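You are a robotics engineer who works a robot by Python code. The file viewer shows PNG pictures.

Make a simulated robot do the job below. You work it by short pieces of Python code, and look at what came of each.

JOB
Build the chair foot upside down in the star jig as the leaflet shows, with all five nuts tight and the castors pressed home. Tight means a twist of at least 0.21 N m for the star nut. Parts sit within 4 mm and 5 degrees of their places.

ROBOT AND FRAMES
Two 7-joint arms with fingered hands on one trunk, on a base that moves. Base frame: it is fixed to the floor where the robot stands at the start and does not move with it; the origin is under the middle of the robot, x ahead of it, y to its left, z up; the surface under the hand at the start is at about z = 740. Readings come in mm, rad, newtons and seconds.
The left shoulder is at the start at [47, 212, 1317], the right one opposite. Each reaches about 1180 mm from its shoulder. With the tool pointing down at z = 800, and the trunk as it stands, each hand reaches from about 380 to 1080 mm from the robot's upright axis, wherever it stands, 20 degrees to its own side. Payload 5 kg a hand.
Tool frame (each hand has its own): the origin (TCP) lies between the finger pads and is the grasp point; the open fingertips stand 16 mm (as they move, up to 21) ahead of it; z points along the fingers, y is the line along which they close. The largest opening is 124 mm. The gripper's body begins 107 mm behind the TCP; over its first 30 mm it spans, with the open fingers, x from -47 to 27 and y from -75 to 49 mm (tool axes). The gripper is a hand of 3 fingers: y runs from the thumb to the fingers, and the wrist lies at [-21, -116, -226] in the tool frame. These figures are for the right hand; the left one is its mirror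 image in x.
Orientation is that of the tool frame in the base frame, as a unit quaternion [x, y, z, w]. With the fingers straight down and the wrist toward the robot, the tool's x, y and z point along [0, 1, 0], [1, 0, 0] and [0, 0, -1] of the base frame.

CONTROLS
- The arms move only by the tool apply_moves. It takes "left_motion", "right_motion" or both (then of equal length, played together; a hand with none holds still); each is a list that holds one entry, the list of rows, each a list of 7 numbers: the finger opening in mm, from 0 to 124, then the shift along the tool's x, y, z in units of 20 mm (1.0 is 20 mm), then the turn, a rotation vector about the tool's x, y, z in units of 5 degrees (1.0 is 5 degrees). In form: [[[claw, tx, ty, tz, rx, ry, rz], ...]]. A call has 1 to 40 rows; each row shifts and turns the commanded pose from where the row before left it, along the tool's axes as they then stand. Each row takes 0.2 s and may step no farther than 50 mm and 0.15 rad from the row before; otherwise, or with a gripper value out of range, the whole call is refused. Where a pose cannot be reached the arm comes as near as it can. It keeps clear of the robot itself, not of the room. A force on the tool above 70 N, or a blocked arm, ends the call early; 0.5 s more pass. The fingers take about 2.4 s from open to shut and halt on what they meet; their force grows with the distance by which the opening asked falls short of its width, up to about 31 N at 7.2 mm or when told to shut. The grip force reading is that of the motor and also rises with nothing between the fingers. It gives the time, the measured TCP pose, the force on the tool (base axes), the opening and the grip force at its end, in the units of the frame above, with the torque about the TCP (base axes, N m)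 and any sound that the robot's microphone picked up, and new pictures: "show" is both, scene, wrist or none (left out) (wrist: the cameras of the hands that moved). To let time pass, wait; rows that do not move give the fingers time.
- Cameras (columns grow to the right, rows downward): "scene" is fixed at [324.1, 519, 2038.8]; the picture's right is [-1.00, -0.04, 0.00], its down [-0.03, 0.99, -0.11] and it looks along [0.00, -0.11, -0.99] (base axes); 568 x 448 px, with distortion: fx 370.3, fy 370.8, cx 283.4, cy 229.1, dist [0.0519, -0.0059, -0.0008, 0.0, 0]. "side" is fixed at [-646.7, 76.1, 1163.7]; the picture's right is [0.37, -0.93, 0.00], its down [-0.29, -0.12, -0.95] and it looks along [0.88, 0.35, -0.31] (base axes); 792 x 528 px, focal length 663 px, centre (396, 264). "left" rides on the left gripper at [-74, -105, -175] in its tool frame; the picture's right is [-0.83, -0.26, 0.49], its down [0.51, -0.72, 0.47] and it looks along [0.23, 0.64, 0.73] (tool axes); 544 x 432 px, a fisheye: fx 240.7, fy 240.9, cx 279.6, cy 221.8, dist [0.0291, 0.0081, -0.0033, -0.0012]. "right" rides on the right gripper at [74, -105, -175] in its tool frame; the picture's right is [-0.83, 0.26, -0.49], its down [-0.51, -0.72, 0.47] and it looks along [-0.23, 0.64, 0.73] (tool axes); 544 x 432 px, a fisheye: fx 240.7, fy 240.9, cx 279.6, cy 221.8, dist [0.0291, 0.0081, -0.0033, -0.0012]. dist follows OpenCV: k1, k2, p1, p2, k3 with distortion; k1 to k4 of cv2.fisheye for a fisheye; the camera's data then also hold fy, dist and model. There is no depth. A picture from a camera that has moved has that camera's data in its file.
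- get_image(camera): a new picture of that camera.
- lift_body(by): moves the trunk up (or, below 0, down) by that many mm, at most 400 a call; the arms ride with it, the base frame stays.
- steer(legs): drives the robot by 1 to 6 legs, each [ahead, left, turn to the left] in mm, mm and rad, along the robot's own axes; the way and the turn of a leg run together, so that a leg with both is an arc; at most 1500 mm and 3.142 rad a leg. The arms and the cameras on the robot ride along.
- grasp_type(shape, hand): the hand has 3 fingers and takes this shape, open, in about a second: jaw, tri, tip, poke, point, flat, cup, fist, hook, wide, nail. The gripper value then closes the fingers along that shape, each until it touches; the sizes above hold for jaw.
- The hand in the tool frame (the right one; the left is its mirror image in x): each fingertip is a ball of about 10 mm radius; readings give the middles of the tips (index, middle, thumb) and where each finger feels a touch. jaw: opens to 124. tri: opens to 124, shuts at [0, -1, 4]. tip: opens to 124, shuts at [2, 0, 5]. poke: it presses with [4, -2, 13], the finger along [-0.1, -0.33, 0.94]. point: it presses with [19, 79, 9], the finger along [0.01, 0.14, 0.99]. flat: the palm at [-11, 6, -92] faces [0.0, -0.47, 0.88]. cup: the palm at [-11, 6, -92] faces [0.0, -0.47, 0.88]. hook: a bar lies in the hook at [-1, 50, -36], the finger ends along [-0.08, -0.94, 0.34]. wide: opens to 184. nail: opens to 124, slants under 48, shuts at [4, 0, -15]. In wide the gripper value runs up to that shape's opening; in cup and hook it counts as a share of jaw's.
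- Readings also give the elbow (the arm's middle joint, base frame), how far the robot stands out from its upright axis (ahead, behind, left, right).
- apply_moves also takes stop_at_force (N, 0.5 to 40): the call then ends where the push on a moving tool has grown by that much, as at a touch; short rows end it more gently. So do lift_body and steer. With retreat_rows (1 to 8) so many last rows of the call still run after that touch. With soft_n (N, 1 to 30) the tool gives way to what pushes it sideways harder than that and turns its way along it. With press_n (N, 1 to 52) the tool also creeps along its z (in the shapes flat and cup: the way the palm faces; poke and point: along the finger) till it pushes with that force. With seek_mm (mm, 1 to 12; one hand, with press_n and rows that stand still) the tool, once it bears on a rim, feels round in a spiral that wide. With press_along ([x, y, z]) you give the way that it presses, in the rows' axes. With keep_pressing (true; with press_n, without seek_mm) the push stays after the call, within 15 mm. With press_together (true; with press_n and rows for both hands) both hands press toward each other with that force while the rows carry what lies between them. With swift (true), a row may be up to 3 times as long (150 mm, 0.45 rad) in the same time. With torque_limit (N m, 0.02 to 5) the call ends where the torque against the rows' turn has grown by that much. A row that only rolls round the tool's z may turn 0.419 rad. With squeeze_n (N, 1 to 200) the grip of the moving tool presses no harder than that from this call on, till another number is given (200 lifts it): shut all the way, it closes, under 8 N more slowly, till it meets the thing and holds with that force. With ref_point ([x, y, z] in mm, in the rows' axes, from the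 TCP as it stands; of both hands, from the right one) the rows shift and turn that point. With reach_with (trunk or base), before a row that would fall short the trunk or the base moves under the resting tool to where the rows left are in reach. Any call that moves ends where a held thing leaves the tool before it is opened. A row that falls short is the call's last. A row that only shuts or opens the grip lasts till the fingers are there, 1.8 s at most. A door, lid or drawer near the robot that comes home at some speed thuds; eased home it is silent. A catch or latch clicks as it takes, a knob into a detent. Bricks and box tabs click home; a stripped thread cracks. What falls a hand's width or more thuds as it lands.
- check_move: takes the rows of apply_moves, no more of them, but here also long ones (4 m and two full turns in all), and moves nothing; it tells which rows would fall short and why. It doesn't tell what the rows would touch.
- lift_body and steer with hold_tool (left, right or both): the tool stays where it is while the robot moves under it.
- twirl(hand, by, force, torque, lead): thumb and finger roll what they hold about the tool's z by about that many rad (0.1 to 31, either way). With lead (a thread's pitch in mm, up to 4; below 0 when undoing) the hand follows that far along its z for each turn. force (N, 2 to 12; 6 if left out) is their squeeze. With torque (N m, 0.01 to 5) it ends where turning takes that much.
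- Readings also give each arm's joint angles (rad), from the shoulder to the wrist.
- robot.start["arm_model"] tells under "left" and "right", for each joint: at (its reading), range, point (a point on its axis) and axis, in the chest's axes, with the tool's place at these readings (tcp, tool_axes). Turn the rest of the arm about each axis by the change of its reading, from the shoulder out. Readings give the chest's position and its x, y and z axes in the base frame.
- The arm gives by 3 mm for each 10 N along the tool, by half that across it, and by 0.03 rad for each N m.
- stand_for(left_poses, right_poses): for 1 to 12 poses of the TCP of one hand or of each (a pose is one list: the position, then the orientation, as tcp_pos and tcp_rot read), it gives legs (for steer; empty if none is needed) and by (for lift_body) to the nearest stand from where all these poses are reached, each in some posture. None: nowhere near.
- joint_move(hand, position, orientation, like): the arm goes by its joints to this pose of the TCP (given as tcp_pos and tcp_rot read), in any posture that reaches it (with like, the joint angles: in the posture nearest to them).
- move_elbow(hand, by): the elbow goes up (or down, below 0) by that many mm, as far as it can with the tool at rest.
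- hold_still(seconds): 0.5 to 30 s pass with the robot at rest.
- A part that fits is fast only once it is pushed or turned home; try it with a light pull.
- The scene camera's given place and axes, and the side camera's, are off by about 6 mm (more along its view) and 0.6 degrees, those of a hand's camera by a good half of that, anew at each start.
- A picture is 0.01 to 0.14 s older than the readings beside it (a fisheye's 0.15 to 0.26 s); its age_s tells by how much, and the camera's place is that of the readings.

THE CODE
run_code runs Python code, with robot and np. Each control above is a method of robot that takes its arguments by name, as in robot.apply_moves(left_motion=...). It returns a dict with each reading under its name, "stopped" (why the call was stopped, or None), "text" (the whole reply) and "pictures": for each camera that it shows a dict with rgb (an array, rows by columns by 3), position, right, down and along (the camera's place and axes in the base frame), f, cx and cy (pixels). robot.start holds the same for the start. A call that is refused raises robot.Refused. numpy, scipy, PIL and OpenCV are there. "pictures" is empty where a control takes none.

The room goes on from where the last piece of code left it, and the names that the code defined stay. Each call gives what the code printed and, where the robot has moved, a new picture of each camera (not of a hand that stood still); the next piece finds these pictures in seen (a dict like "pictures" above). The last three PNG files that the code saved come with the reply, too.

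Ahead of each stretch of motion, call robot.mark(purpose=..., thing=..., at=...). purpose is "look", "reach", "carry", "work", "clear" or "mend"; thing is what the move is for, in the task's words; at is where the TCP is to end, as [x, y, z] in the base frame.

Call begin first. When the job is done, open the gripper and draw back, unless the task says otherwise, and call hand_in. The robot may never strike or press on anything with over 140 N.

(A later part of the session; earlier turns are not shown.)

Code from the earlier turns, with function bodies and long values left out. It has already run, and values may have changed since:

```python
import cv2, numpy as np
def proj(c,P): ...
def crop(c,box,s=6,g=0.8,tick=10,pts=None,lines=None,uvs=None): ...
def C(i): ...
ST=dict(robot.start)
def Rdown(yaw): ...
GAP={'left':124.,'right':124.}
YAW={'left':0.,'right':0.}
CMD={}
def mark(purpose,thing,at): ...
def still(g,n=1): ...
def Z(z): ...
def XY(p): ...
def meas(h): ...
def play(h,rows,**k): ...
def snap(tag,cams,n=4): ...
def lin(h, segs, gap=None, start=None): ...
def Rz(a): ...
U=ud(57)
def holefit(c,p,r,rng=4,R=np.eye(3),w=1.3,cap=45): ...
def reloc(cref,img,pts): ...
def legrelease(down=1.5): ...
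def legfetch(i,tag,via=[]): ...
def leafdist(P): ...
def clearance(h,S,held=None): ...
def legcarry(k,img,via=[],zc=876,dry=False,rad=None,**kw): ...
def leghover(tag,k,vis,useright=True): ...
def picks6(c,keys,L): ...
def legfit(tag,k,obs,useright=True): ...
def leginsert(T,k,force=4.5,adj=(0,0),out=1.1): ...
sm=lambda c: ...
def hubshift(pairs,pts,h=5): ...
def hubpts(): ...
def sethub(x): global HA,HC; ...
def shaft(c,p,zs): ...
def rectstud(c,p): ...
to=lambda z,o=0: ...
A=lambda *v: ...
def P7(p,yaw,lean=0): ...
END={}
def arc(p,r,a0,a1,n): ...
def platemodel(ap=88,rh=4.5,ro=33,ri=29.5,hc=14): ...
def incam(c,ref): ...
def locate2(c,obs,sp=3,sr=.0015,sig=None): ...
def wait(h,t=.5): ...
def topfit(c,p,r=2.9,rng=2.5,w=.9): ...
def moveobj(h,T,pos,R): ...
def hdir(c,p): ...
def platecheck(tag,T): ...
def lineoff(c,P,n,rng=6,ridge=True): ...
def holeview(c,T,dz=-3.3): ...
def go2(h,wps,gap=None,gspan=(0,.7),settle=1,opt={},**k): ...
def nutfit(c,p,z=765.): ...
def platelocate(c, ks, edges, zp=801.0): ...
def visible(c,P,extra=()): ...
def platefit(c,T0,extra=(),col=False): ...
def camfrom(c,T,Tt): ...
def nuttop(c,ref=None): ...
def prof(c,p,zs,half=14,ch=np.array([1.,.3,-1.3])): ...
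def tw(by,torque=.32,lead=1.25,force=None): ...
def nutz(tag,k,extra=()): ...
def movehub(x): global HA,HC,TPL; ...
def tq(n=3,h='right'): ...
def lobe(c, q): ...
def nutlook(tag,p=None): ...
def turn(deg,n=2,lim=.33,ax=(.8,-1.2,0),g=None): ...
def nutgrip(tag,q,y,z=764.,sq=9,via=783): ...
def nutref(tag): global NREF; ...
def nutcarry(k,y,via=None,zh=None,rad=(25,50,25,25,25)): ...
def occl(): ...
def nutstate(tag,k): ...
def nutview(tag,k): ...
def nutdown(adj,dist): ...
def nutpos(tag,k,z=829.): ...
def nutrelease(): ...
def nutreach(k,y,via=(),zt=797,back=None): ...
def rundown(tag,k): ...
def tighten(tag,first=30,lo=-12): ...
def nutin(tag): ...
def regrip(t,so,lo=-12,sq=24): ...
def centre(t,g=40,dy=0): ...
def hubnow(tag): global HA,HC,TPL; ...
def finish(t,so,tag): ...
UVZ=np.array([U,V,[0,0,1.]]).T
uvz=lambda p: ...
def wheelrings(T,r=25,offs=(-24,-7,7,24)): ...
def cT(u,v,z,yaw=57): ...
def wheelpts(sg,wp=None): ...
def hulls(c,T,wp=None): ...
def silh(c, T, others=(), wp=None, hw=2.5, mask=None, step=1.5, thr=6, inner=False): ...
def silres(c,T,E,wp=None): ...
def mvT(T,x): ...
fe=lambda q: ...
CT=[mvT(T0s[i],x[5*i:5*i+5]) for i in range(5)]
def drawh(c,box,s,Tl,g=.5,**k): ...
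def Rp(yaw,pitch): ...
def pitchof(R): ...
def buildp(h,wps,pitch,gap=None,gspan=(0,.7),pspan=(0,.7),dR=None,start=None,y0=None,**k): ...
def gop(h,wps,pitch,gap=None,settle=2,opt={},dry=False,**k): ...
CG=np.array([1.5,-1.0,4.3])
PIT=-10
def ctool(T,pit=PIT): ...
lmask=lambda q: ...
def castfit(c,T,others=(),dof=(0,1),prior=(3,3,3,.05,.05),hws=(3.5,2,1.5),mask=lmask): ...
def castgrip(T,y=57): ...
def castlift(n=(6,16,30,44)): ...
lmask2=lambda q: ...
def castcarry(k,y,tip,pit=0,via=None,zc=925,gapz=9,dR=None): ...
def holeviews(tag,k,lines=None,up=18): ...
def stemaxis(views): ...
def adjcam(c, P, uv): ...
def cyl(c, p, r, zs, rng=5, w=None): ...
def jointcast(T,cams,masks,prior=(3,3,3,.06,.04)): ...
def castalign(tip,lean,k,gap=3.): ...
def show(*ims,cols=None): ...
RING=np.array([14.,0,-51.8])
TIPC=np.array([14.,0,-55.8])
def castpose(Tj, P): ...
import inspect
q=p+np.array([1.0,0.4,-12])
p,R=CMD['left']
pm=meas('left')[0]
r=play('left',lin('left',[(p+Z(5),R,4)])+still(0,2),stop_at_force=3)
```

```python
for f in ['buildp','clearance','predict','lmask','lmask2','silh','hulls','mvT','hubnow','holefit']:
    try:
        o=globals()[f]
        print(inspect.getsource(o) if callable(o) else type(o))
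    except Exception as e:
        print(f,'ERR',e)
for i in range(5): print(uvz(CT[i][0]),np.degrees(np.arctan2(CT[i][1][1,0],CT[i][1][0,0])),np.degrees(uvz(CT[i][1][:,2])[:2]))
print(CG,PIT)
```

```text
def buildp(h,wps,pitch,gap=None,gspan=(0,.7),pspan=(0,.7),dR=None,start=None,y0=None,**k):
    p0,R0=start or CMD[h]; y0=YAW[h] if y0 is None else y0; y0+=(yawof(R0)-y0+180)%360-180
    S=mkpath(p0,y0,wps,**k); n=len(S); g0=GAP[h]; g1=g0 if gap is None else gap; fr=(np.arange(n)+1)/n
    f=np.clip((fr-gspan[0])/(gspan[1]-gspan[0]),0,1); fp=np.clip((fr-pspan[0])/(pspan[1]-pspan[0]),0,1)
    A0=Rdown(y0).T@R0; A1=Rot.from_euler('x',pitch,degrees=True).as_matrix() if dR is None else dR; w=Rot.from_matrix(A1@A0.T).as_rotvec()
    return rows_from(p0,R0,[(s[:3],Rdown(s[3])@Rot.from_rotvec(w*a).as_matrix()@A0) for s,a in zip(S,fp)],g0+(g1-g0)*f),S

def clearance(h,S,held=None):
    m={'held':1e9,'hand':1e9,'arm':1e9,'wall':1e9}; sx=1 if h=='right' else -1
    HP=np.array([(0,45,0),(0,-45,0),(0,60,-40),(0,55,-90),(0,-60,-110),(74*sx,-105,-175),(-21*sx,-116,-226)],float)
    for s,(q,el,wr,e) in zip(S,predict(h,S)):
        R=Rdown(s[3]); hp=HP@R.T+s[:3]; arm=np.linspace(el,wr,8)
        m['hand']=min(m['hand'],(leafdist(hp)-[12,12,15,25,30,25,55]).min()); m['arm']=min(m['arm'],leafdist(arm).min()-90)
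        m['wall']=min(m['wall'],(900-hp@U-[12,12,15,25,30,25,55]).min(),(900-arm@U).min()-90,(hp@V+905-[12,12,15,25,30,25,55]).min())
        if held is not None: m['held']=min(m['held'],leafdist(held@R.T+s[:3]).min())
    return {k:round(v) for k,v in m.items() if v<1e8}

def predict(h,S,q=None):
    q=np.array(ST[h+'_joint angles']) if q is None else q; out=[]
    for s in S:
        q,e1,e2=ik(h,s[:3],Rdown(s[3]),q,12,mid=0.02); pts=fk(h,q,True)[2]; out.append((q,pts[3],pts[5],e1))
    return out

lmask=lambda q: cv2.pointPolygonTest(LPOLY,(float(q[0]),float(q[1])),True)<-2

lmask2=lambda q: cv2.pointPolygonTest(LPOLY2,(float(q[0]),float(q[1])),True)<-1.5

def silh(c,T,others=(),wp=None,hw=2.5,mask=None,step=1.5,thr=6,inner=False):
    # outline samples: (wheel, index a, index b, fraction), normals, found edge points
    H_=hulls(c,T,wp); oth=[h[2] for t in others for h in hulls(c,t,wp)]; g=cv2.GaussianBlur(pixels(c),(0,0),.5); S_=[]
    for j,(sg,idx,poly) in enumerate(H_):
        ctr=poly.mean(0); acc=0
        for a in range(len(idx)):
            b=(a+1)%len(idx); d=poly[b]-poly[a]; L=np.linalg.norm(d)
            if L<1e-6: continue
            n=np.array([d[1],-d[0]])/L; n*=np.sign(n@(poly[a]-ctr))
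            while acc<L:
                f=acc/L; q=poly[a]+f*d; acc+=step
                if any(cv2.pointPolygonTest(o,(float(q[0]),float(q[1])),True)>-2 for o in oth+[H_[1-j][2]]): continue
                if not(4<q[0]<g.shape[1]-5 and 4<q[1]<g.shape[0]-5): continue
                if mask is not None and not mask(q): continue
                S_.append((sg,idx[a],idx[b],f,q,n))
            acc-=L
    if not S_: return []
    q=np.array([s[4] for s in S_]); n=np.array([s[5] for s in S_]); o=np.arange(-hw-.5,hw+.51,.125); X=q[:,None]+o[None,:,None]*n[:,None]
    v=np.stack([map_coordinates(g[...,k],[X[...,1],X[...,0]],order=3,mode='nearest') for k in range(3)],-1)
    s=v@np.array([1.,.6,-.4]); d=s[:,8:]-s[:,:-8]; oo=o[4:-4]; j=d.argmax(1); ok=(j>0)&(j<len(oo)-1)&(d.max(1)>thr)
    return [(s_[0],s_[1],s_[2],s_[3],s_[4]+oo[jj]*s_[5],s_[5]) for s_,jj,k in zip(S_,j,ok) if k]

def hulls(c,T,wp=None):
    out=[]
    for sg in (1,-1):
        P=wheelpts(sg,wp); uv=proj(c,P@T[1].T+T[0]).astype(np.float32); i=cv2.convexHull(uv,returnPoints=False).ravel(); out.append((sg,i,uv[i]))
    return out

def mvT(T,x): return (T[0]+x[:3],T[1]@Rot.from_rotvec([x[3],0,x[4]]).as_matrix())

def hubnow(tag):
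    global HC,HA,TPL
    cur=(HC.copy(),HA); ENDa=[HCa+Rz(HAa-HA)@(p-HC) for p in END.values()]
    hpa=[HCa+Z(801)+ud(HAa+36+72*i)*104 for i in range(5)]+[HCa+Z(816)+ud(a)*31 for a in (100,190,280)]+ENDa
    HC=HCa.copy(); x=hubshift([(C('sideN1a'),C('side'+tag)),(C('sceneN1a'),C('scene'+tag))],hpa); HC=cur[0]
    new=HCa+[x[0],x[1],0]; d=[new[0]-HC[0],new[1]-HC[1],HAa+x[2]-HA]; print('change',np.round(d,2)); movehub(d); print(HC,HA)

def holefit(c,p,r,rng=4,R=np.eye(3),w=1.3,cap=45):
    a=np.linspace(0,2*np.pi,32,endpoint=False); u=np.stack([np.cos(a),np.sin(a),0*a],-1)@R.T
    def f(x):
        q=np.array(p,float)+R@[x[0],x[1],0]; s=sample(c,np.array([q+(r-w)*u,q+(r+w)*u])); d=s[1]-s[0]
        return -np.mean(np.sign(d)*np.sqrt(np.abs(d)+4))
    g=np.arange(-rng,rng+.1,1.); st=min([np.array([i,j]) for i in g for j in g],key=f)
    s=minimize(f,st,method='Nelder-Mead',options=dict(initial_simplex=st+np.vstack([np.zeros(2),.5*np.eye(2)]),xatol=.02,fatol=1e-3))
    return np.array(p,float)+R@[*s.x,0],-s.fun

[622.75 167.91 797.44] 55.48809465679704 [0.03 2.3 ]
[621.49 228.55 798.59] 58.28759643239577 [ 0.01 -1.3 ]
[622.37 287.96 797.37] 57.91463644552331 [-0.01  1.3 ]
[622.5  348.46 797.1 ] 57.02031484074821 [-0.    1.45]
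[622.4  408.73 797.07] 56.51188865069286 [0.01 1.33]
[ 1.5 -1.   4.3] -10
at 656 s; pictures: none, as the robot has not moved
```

```python
CG=np.array([1.5,-1.,4.3])
def casthover(i,up=44,y=57):
    R_=Rp(y,PIT); return CT[i][0]-R_@CG+Z(up)
def castleave(i,via=None,zc=915,dry=False):
    p,R=CMD['left']; y0=YAW['left']; tg=casthover(i); d=XY(tg-p); d/=np.linalg.norm(d)
    top=p-R[:,2]*45; top2=XY(top)+Z(zc)+d*30
    w=[(top,y0),(top2,y0+(57-y0)*.1)]+(via or [])+[(XY(tg)-U*15-d*20+Z(zc-20),57),(tg,57)]
    S=gop('left',w,PIT,62,dry=True,acc=11,rad=[15,40,40,40,25],pspan=(.25,.8)); print(clearance('left',S)); 
    if dry: print(np.round([np.r_[uvz(s[:3]),s[3]] for s in S])); return S
    return gop('left',w,PIT,62,acc=11,rad=[15,40,40,40,25],pspan=(.25,.8))
g=GAP['left']; GAP['left']=62.
S=castleave(1,dry=True); GAP['left']=g
```

```text
24 every row is in reach
left fingertips at the last pose, as now bent (base frame): [[170.0, 662.0, 847.0], [150.0, 675.0, 848.0], [135.0, 625.0, 841.0]]
{'hand': 30, 'arm': 204, 'wall': 198}
[[ 462. -409.  852.   35.]
 [ 466. -411.  869.   35.]
 [ 473. -404.  895.   36.]
 [ 481. -370.  911.   37.]
 [ 490. -331.  913.   39.]
 [ 498. -291.  912.   40.]
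 [ 506. -252.  911.   42.]
 [ 514. -212.  909.   43.]
 [ 523. -172.  908.   44.]
 [ 531. -133.  907.   46.]
 [ 539.  -93.  905.   47.]
 [ 547.  -53.  904.   48.]
 [ 556.  -14.  902.   50.]
 [ 564.   26.  901.   51.]
 [ 572.   65.  900.   52.]
 [ 580.  105.  898.   54.]
 [ 589.  145.  897.   55.]
 [ 598.  182.  892.   56.]
 [ 607.  208.  879.   57.]
 [ 615.  220.  863.   57.]
 [ 620.  225.  851.   57.]
 [ 622.  227.  847.   57.]]
at 656 s; pictures: scene, side
```

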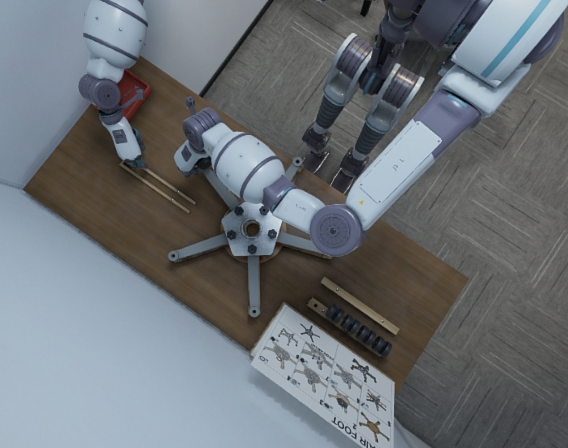

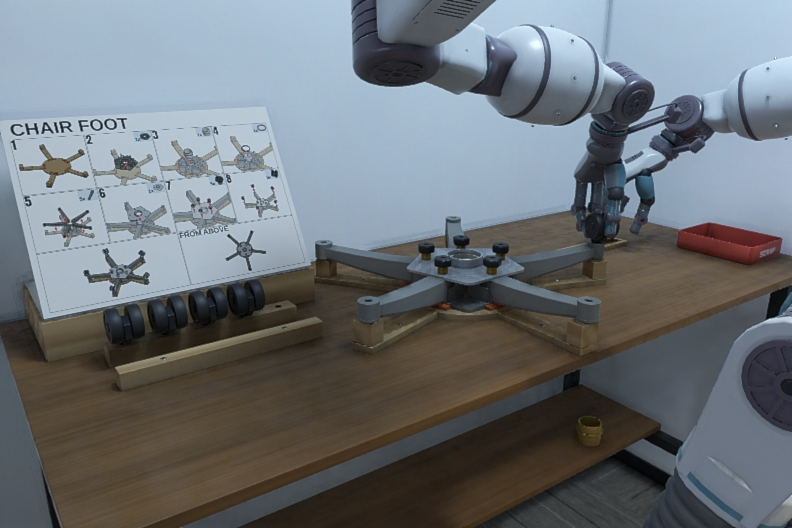

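```python
mark('clear','castor 1, let go',CMD['left'][0])
r=play('left',still(62,1))
print(ST['left_fingertips'])
mark('reach','castor 2',casthover(1))
r=castleave(1)
snap('C1a',['left','side','scene','right'],3)
c=C('leftC1a')
T1=castfit(c,CT[1],[CT[2]],dof=(0,1,4))
u,v=np.round(proj(c,CT[1][0]))
show(drawh(c,(u-70,v-70,u+70,v+70),6,[T1,CT[2]]),*holeviews('C1a','S2',up=28)[:1])
```

```text
left t 657.3 pos [592.4 163.7 845. ] yaw 34.89 tilt [-12.55  -8.83] F [-0.1, -0.4, -0.6] T [0.03, 0.04, -0.01] gap 62.6 grip 0.0 stopped None
    left_mean force: [-0.06, -0.4, 0.1] | right_mean force: [0.08, 0.05, -0.08] | left joints allow a turn about the tool's z of: [2.793, -1.571]
    cmd [593.07 163.86 844.92] 34.89 innov [0.13 0.68 0.1 ] [-0.07  0.1   0.02]
[[-7.6, 39.5, 5.0], [14.5, 41.0, 4.7], [-0.1, -41.4, 3.2]]
24 every row is in reach
left fingertips at the last pose, as now bent (base frame): [[178.0, 675.0, 850.0], [159.0, 689.0, 851.0], [127.0, 612.0, 838.0]]
{'hand': 30, 'arm': 204, 'wall': 198}
left t 662.2 pos [147.9 648.1 848.9] yaw 56.86 tilt [5.19 8.23] F [-0.5, -0.2, 0.2] T [-0.03, 0.01, 0.01] gap 62.4 grip 0.1 stopped None
    left_mean force: [0.46, 0.18, 0.14] | right_mean force: [0.09, -0.01, 0.52] | left joints allow a turn about the tool's z of: [0.873, -2.094]
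    cmd [148.34 646.59 848.19] 56.86 innov [-0.51  3.38  1.94] [-0.07  0.23 -0.06]
castor fit n 62 med 0.24 shift uvz [ 0.54 -1.13  0.  ] [0.   0.15]
at 662 s; pictures: scene, left, side, v011.png
```

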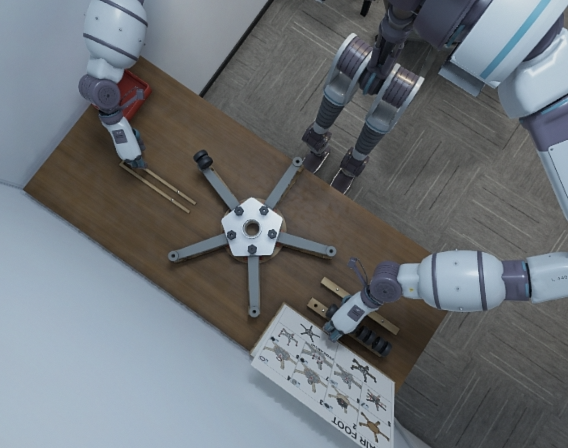

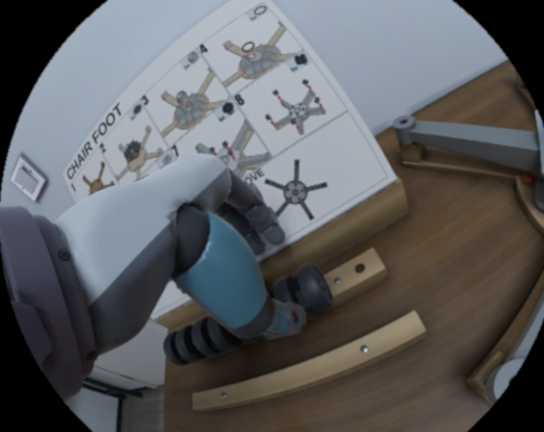

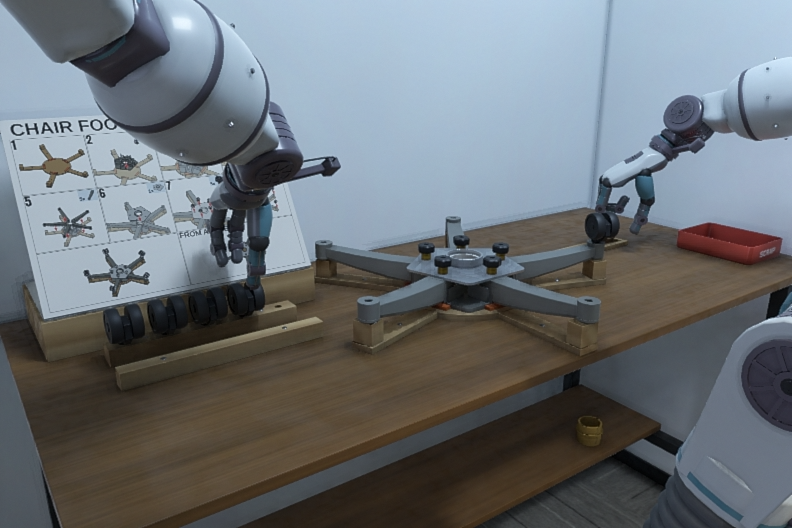

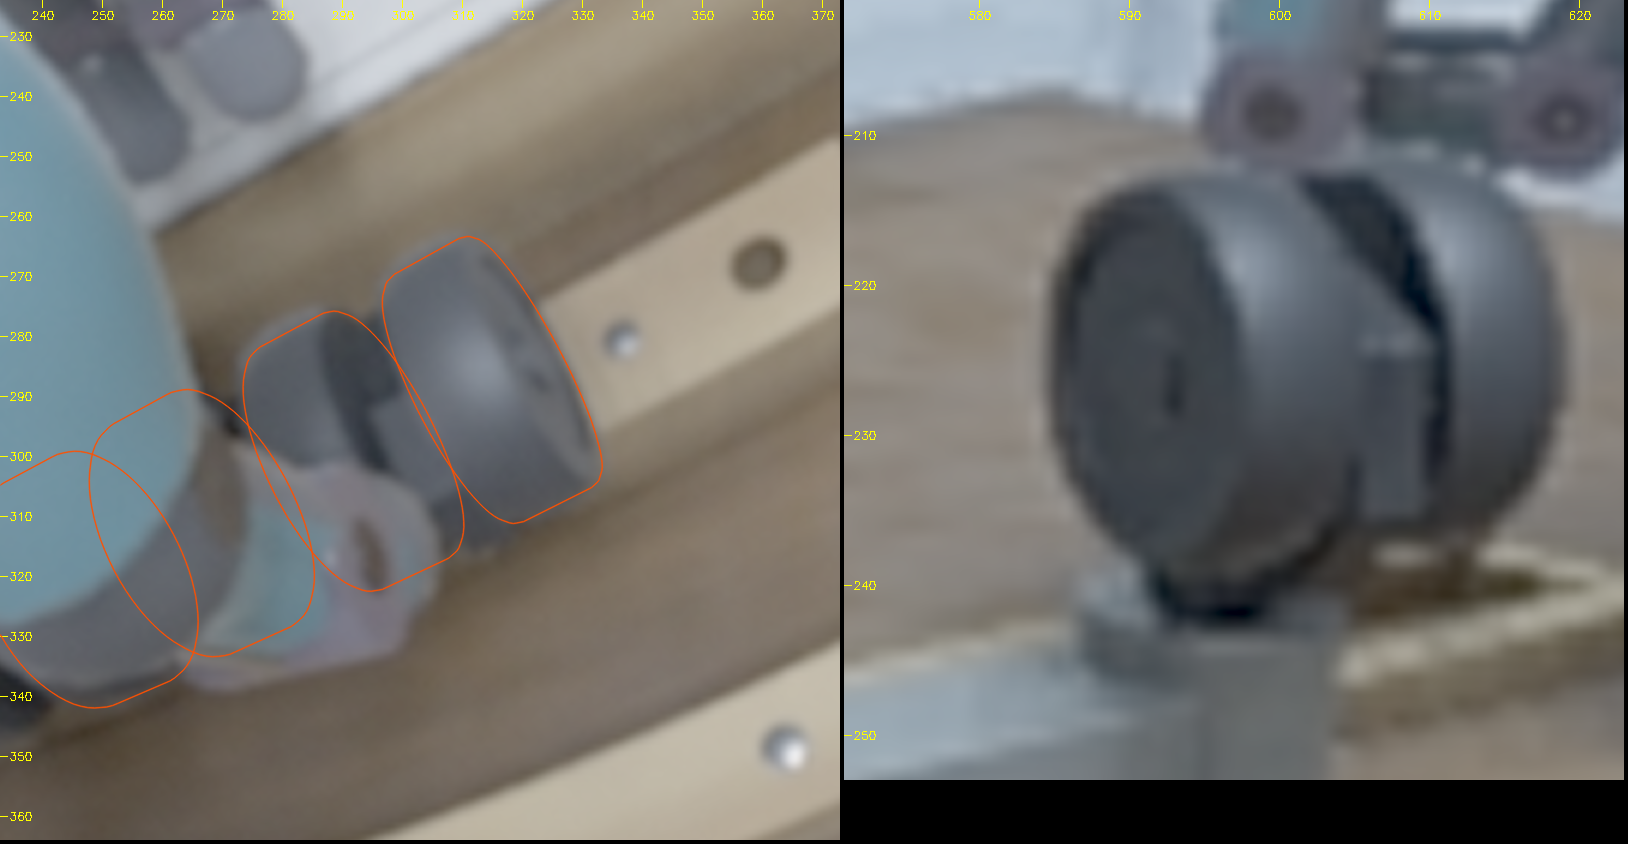

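```python
hubnow('C1a')
CG=np.array([1.5,-1.,6.3])
def castgrip(T,y=57,sq=14):
    R_=Rp(y,PIT); tg=np.r_[T[0][:2],797.5]-R_@CG
    rows=lin('left',[(tg+Z(28),R_,1),(tg+Z(9),R_,1),(tg,R_,1)])
    r=play('left',rows,stop_at_force=4)
    if r['stopped']: return False
    play('left',still(0,1)+still(0,1),squeeze_n=sq); print(ST['left_fingertips']); return True
def castlift(n=(6,16,30,44)):
    p,R=CMD['left']; return play('left',lin('left',[(p+Z(z),R,1) for z in n])+still(0,2),stop_at_force=12)
mark('reach','castor 2',T1[0])
ok=castgrip(T1)
print(ok)
```

```text
hub shift [-1.49 -1.43 -0.18] 20 0.11184989002550882
change [ 0.03 -0.01 -0.01]
[428.61 379.58   0.  ] 21.424071072528502
left t 664.5 pos [149.7 645.7 803.7] yaw 56.86 tilt [5.19 8.23] F [0.4, -0.1, 0.9] T [-0.03, 0.02, -0.01] gap 62.4 grip 0.0 stopped None
    left joints allow a turn about the tool's z of: [5.585, -2.269]
    cmd [149.36 645.22 804.33] 56.86 innov [0.15 1.73 1.01] [-0.03  0.2  -0.05]
left t 666.0 pos [149.9 645.9 803.3] yaw 56.86 tilt [5.19 8.23] F [0.8, 1.2, 0.0] T [-0.02, 0.03, -0.03] gap 44.6 grip 14.3 stopped None
    left_mean force: [0.05, 0.46, 0.43] | left_touch: [[-9.2, 22.6, 4.6], [16.4, 23.2, 4.1], [-0.3, -23.4, 4.2]] | right_mean force: [0.1, 0.05, -0.05] | left joints allow a turn about the tool's z of: [5.585, -2.269]
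    cmd [149.53 645.53 804.42] 56.86 innov [0.53 1.12 0.21] [-0.05  0.14 -0.05]
[[-8.9, 28.1, 5.4], [15.8, 31.0, 3.9], [-0.2, -32.3, 3.3]]
True
at 666 s; pictures: scene, left, side
```

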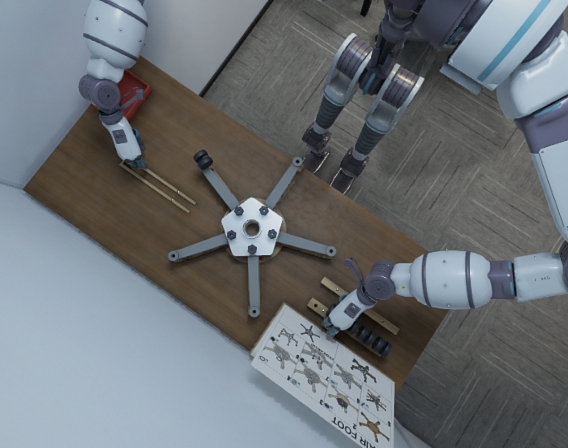

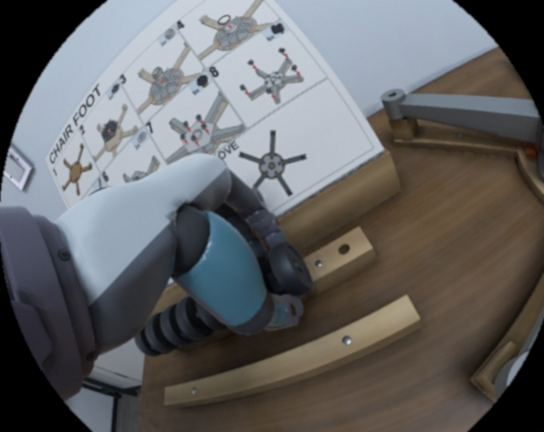

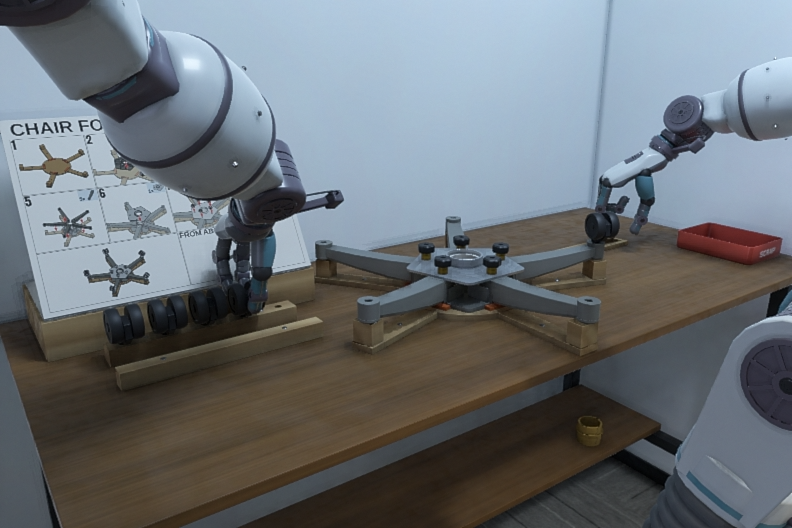

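```python
mark('carry','castor 2',CMD['left'][0]+Z(44))
r=castlift()
print(ST['left_fingertips'])
snap('C1b',['left','side'],3)
pm,Rm=meas('left')
c=C('sideC1b'); u,v=np.round(proj(c,pm+Z(-25)))
R_t=np.stack([Rm[:,1],Rm[:,0],-Rm[:,2]],1)  # castor axes if stem along tool z
Tg=(pm+Rm@np.array([1.5,-1,4.3]),Rz(57)@np.eye(3))
cl=C('leftC1b'); ul,vl=np.round(proj(cl,Tg[0]))
show(drawh(c,(u-36,v-36,u+36,v+36),11,[Tg]),drawh(cl,(ul-50,vl-50,ul+50,vl+50),8,[Tg]))
```

```text
left t 668.4 pos [151.  646.6 847.1] yaw 56.86 tilt [5.19 8.23] F [0.2, -0.3, -0.7] T [0.02, -0.01, -0.01] gap 40.0 grip 13.8 stopped None
    left_mean force: [0.02, 0.1, -0.78] | left_touch: [[-7.4, 21.9, 5.1], [16.5, 21.2, 5.7], [0.0, -24.6, 4.1]] | right_mean force: [0.32, 0.44, 0.05] | left joints allow a turn about the tool's z of: [0.873, -2.094]
    cmd [149.79 645.62 847.82] 56.86 innov [ 1.02  0.27 -2.52] [-0.11  0.16 -0.03]
[[-7.5, 28.5, 5.7], [16.6, 28.8, 4.9], [-0.2, -32.3, 3.3]]
at 668 s; pictures: scene, left, side, v012.png
```

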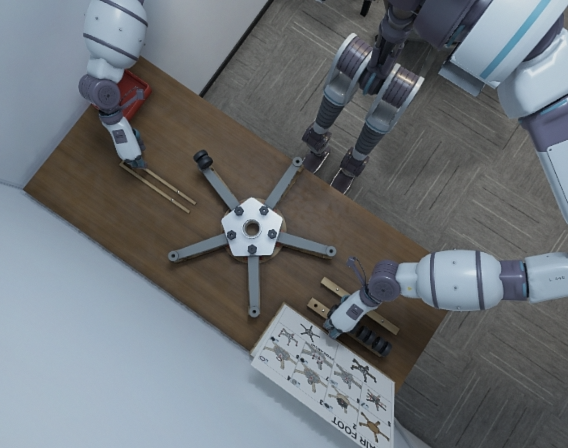

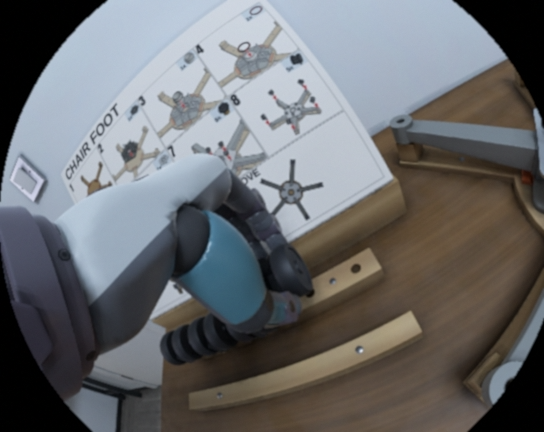

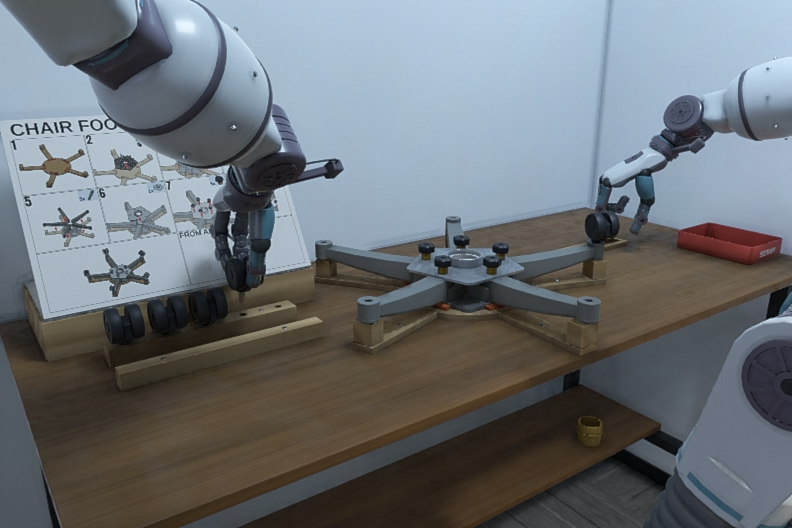

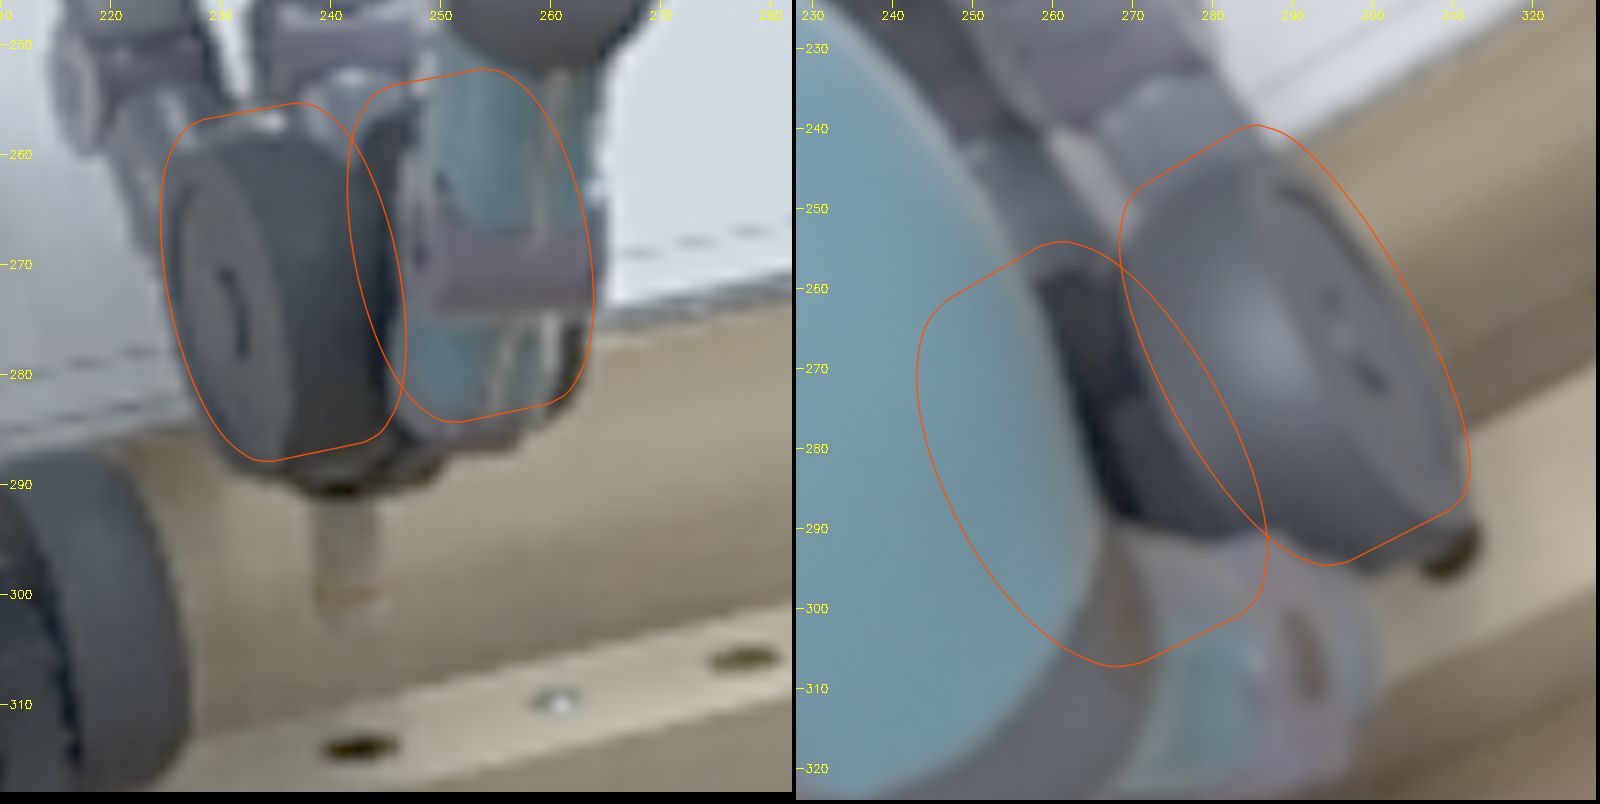

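```python
Tg=(pm+Rm@np.array([1.5,-1,7.5]),Rz(57)@np.eye(3))
smask=lambda q: q[0]<238 or q[1]>284
Tj=jointcast(Tg,[C('leftC1b'),C('sideC1b')],[lmask2,smask])
print(Rm.T@(Tj[0]-pm))
c=C('sideC1b'); print(proj(c,Tj[0]+Tj[1]@RING))
cl=C('leftC1a')
show(crop(cl,(250,40,370,230),5),drawh(c,(u-36,v-36,u+36,v+36),11,[Tj]))
```

```text
[45, 33] med 0.20 [-2.9  -1.71  1.14] roll,yaw [ 0.54 -0.07]
[ 3.   -3.78  5.87]
[242.52 300.82]
at 668 s; pictures: v013.png
```

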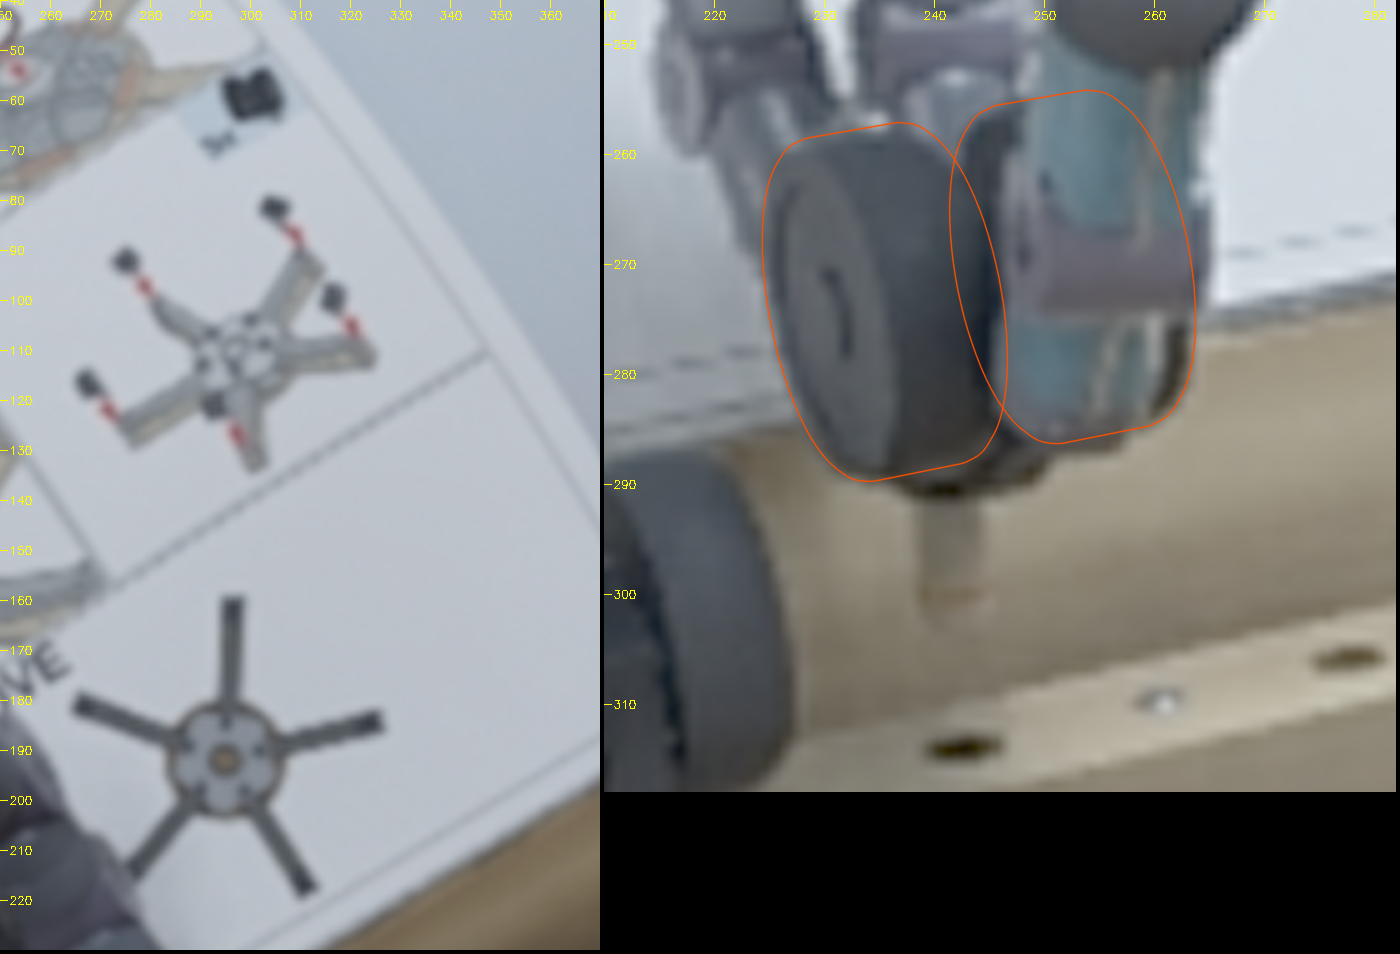

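```python
Tin=(Rm.T@(Tj[0]-pm),Rm.T@Tj[1]); tipin=Tin[0]+Tin[1]@TIPC; print(tipin)
def castway(k,y,tip,pit=-10,via=None,zc=905,gapz=5,dry=False,dR=None):
    p=CMD['left'][0]; R_=Rp(y,pit) if dR is None else Rdown(y)@dR; tg=END[k]+Z(gapz)-R_@tip; y0=YAW['left']
    first=via[0][0] if via else tg; d0=XY(first-p); L=np.linalg.norm(d0); d0/=L
    last=via[-1][0] if via else p; d=XY(tg-last); d/=np.linalg.norm(d)
    w=[(XY(p)+Z(zc)-U*8+d0*min(30,.15*L),y0+(y-y0)*.1)]+(via or [])+[(XY(tg)-d*25+Z(zc),y),(tg,y)]
    kw=dict(acc=10,rad=[35,60,30,25,25],pspan=(.15,.8),dR=dR)
    S=gop('left',w,pit,dry=True,**kw); print(clearance('left',S))
    if dry: print(np.round([np.r_[uvz(s[:3]),s[3]] for s in S])); return S
    return gop('left',w,pit,**kw)
S=castway('S1',45,tipin,via=[(UVZ@[630,60,910],53)],dry=True)
HP={}
for k in ('S1','S0'):
    for cn in ('side','right'):
        c=C(cn+'C1a'); P,s=holefit(c,END[k],5.5,rng=6,w=2.5); HP[k,cn]=proj(c,P); print(k,cn,P-END[k],s,HP[k,cn],proj(c,END[k]))
show(*holeviews('C1a','S1',up=5))
```

```text
[ 3.39  0.55 63.23]
21 every row is in reach
left fingertips at the last pose, as now bent (base frame): [[702.0, 482.0, 884.0], [685.0, 499.0, 884.0], [654.0, 445.0, 875.0]]
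{'hand': 33, 'arm': 207, 'wall': 61}
[[ 622.  223.  854.   57.]
 [ 620.  217.  869.   56.]
 [ 618.  202.  890.   56.]
 [ 619.  170.  905.   55.]
 [ 623.  129.  908.   54.]
 [ 628.   89.  909.   54.]
 [ 637.   49.  909.   53.]
 [ 648.   10.  909.   52.]
 [ 661.  -29.  909.   51.]
 [ 675.  -67.  908.   50.]
 [ 688. -106.  908.   49.]
 [ 702. -144.  907.   48.]
 [ 715. -183.  907.   47.]
 [ 729. -221.  906.   47.]
 [ 741. -255.  905.   46.]
 [ 750. -281.  901.   45.]
 [ 756. -298.  893.   45.]
 [ 759. -308.  885.   45.]
 [ 761. -311.  882.   45.]]
S1 side [4.01 0.99 0.  ] 5.560462474822998 [452.92 217.07] [452.8  217.53]
S1 right [-2.04 -0.15  0.  ] 7.06364631652832 [303.26  88.94] [304.12  89.58]
S0 side [-0.02  0.72  0.  ] 6.94219970703125 [323.4  241.83] [323.75 241.86]
S0 right [-0.62 -2.51  0.  ] 4.532099723815918 [243.28  22.53] [243.95  22.66]
at 668 s; pictures: scene, side, v014.png
```

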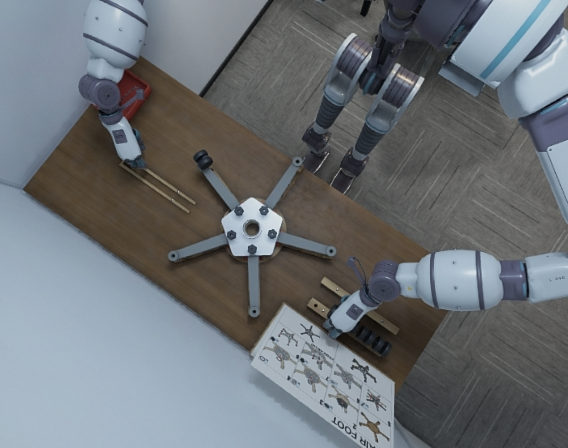

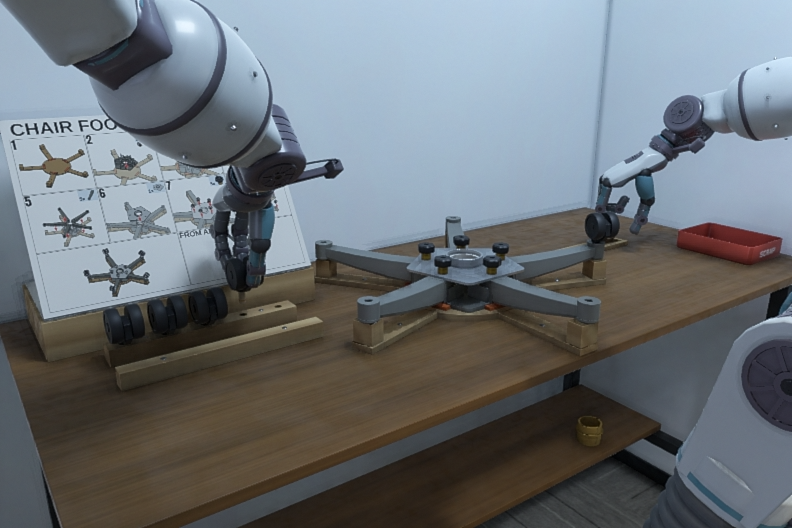

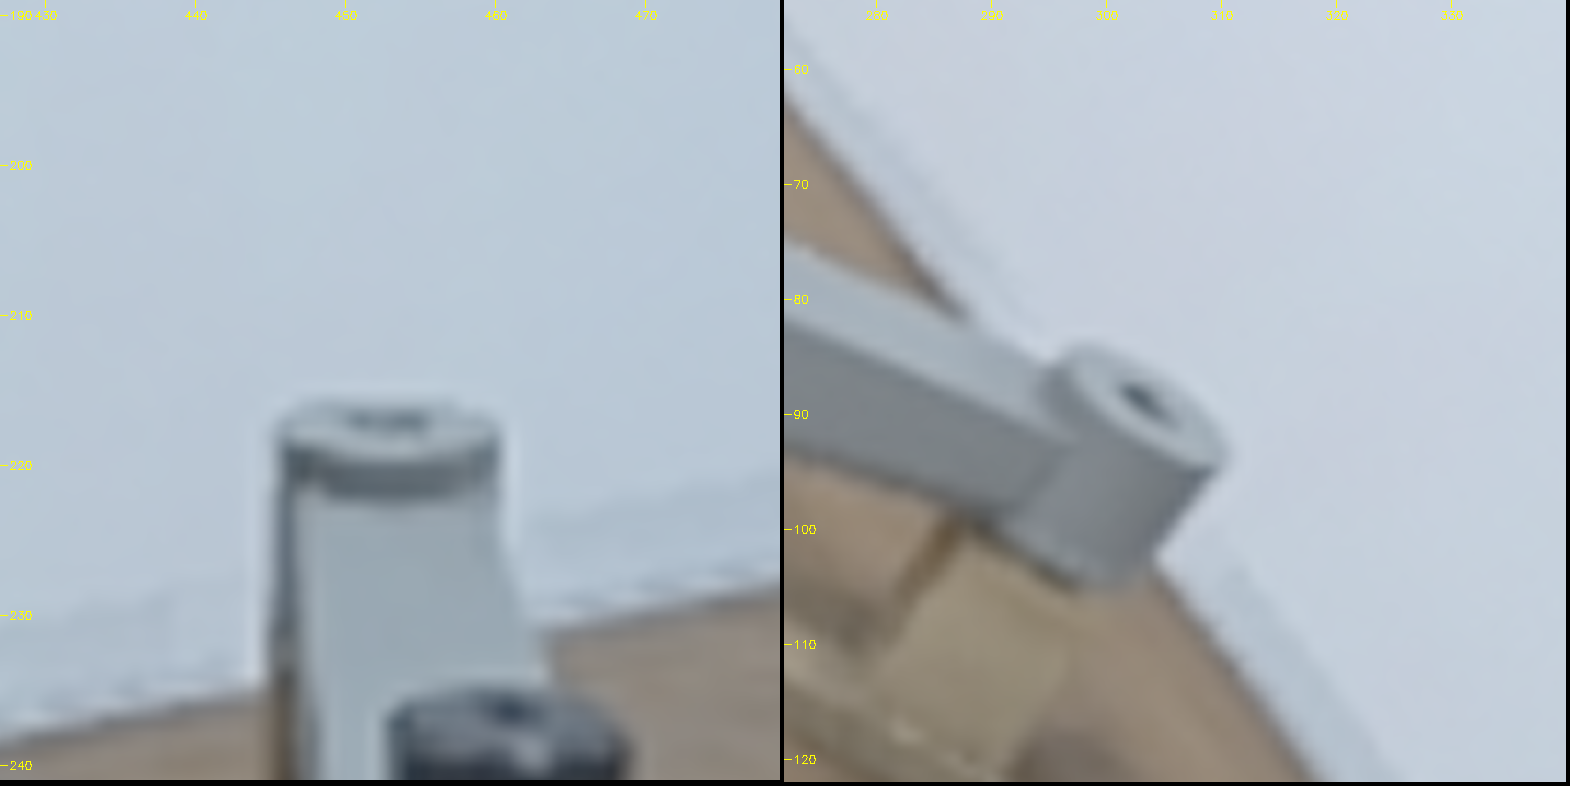

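```python
mark('carry','castor 2 to the far right leg end',END['S1']+Z(66))
r=castway('S1',45,tipin,via=[(UVZ@[630,60,910],53)])
print(ST['left_fingertips'])
snap('C1c',['side','right','left'],4)
pm,Rm=meas('left'); print('tip pred',pm+Rm@tipin-END['S1'])
show(*holeviews('C1c','S1'))
```

```text
21 every row is in reach
left fingertips at the last pose, as now bent (base frame): [[702.0, 482.0, 884.0], [685.0, 499.0, 884.0], [654.0, 445.0, 875.0]]
{'hand': 33, 'arm': 207, 'wall': 61}
left t 672.6 pos [675.  468.1 882.2] yaw 44.89 tilt [6.92 7.14] F [0.0, -0.8, -0.6] T [0.02, -0.03, -0.01] gap 40.0 grip 14.1 stopped None
    left_mean force: [0.52, -0.32, -0.53] | left_touch: [[-8.4, 21.4, 5.4], [15.6, 21.5, 4.7], [0.2, -25.2, 3.9]] | right_mean force: [-0.35, -0.13, 0.1] | left joints allow a turn about the tool's z of: [0.873, -1.745]
    cmd [674.96 468.38 882.18] 44.89 innov [-0.56  0.17 -0.26] [ 0.17  0.12 -0.09]
[[-8.2, 28.3, 5.0], [16.6, 28.8, 4.9], [1.1, -31.9, 2.8]]
tip pred [-0.67  0.35  4.76]
at 673 s; pictures: scene, left, side, v015.png
```

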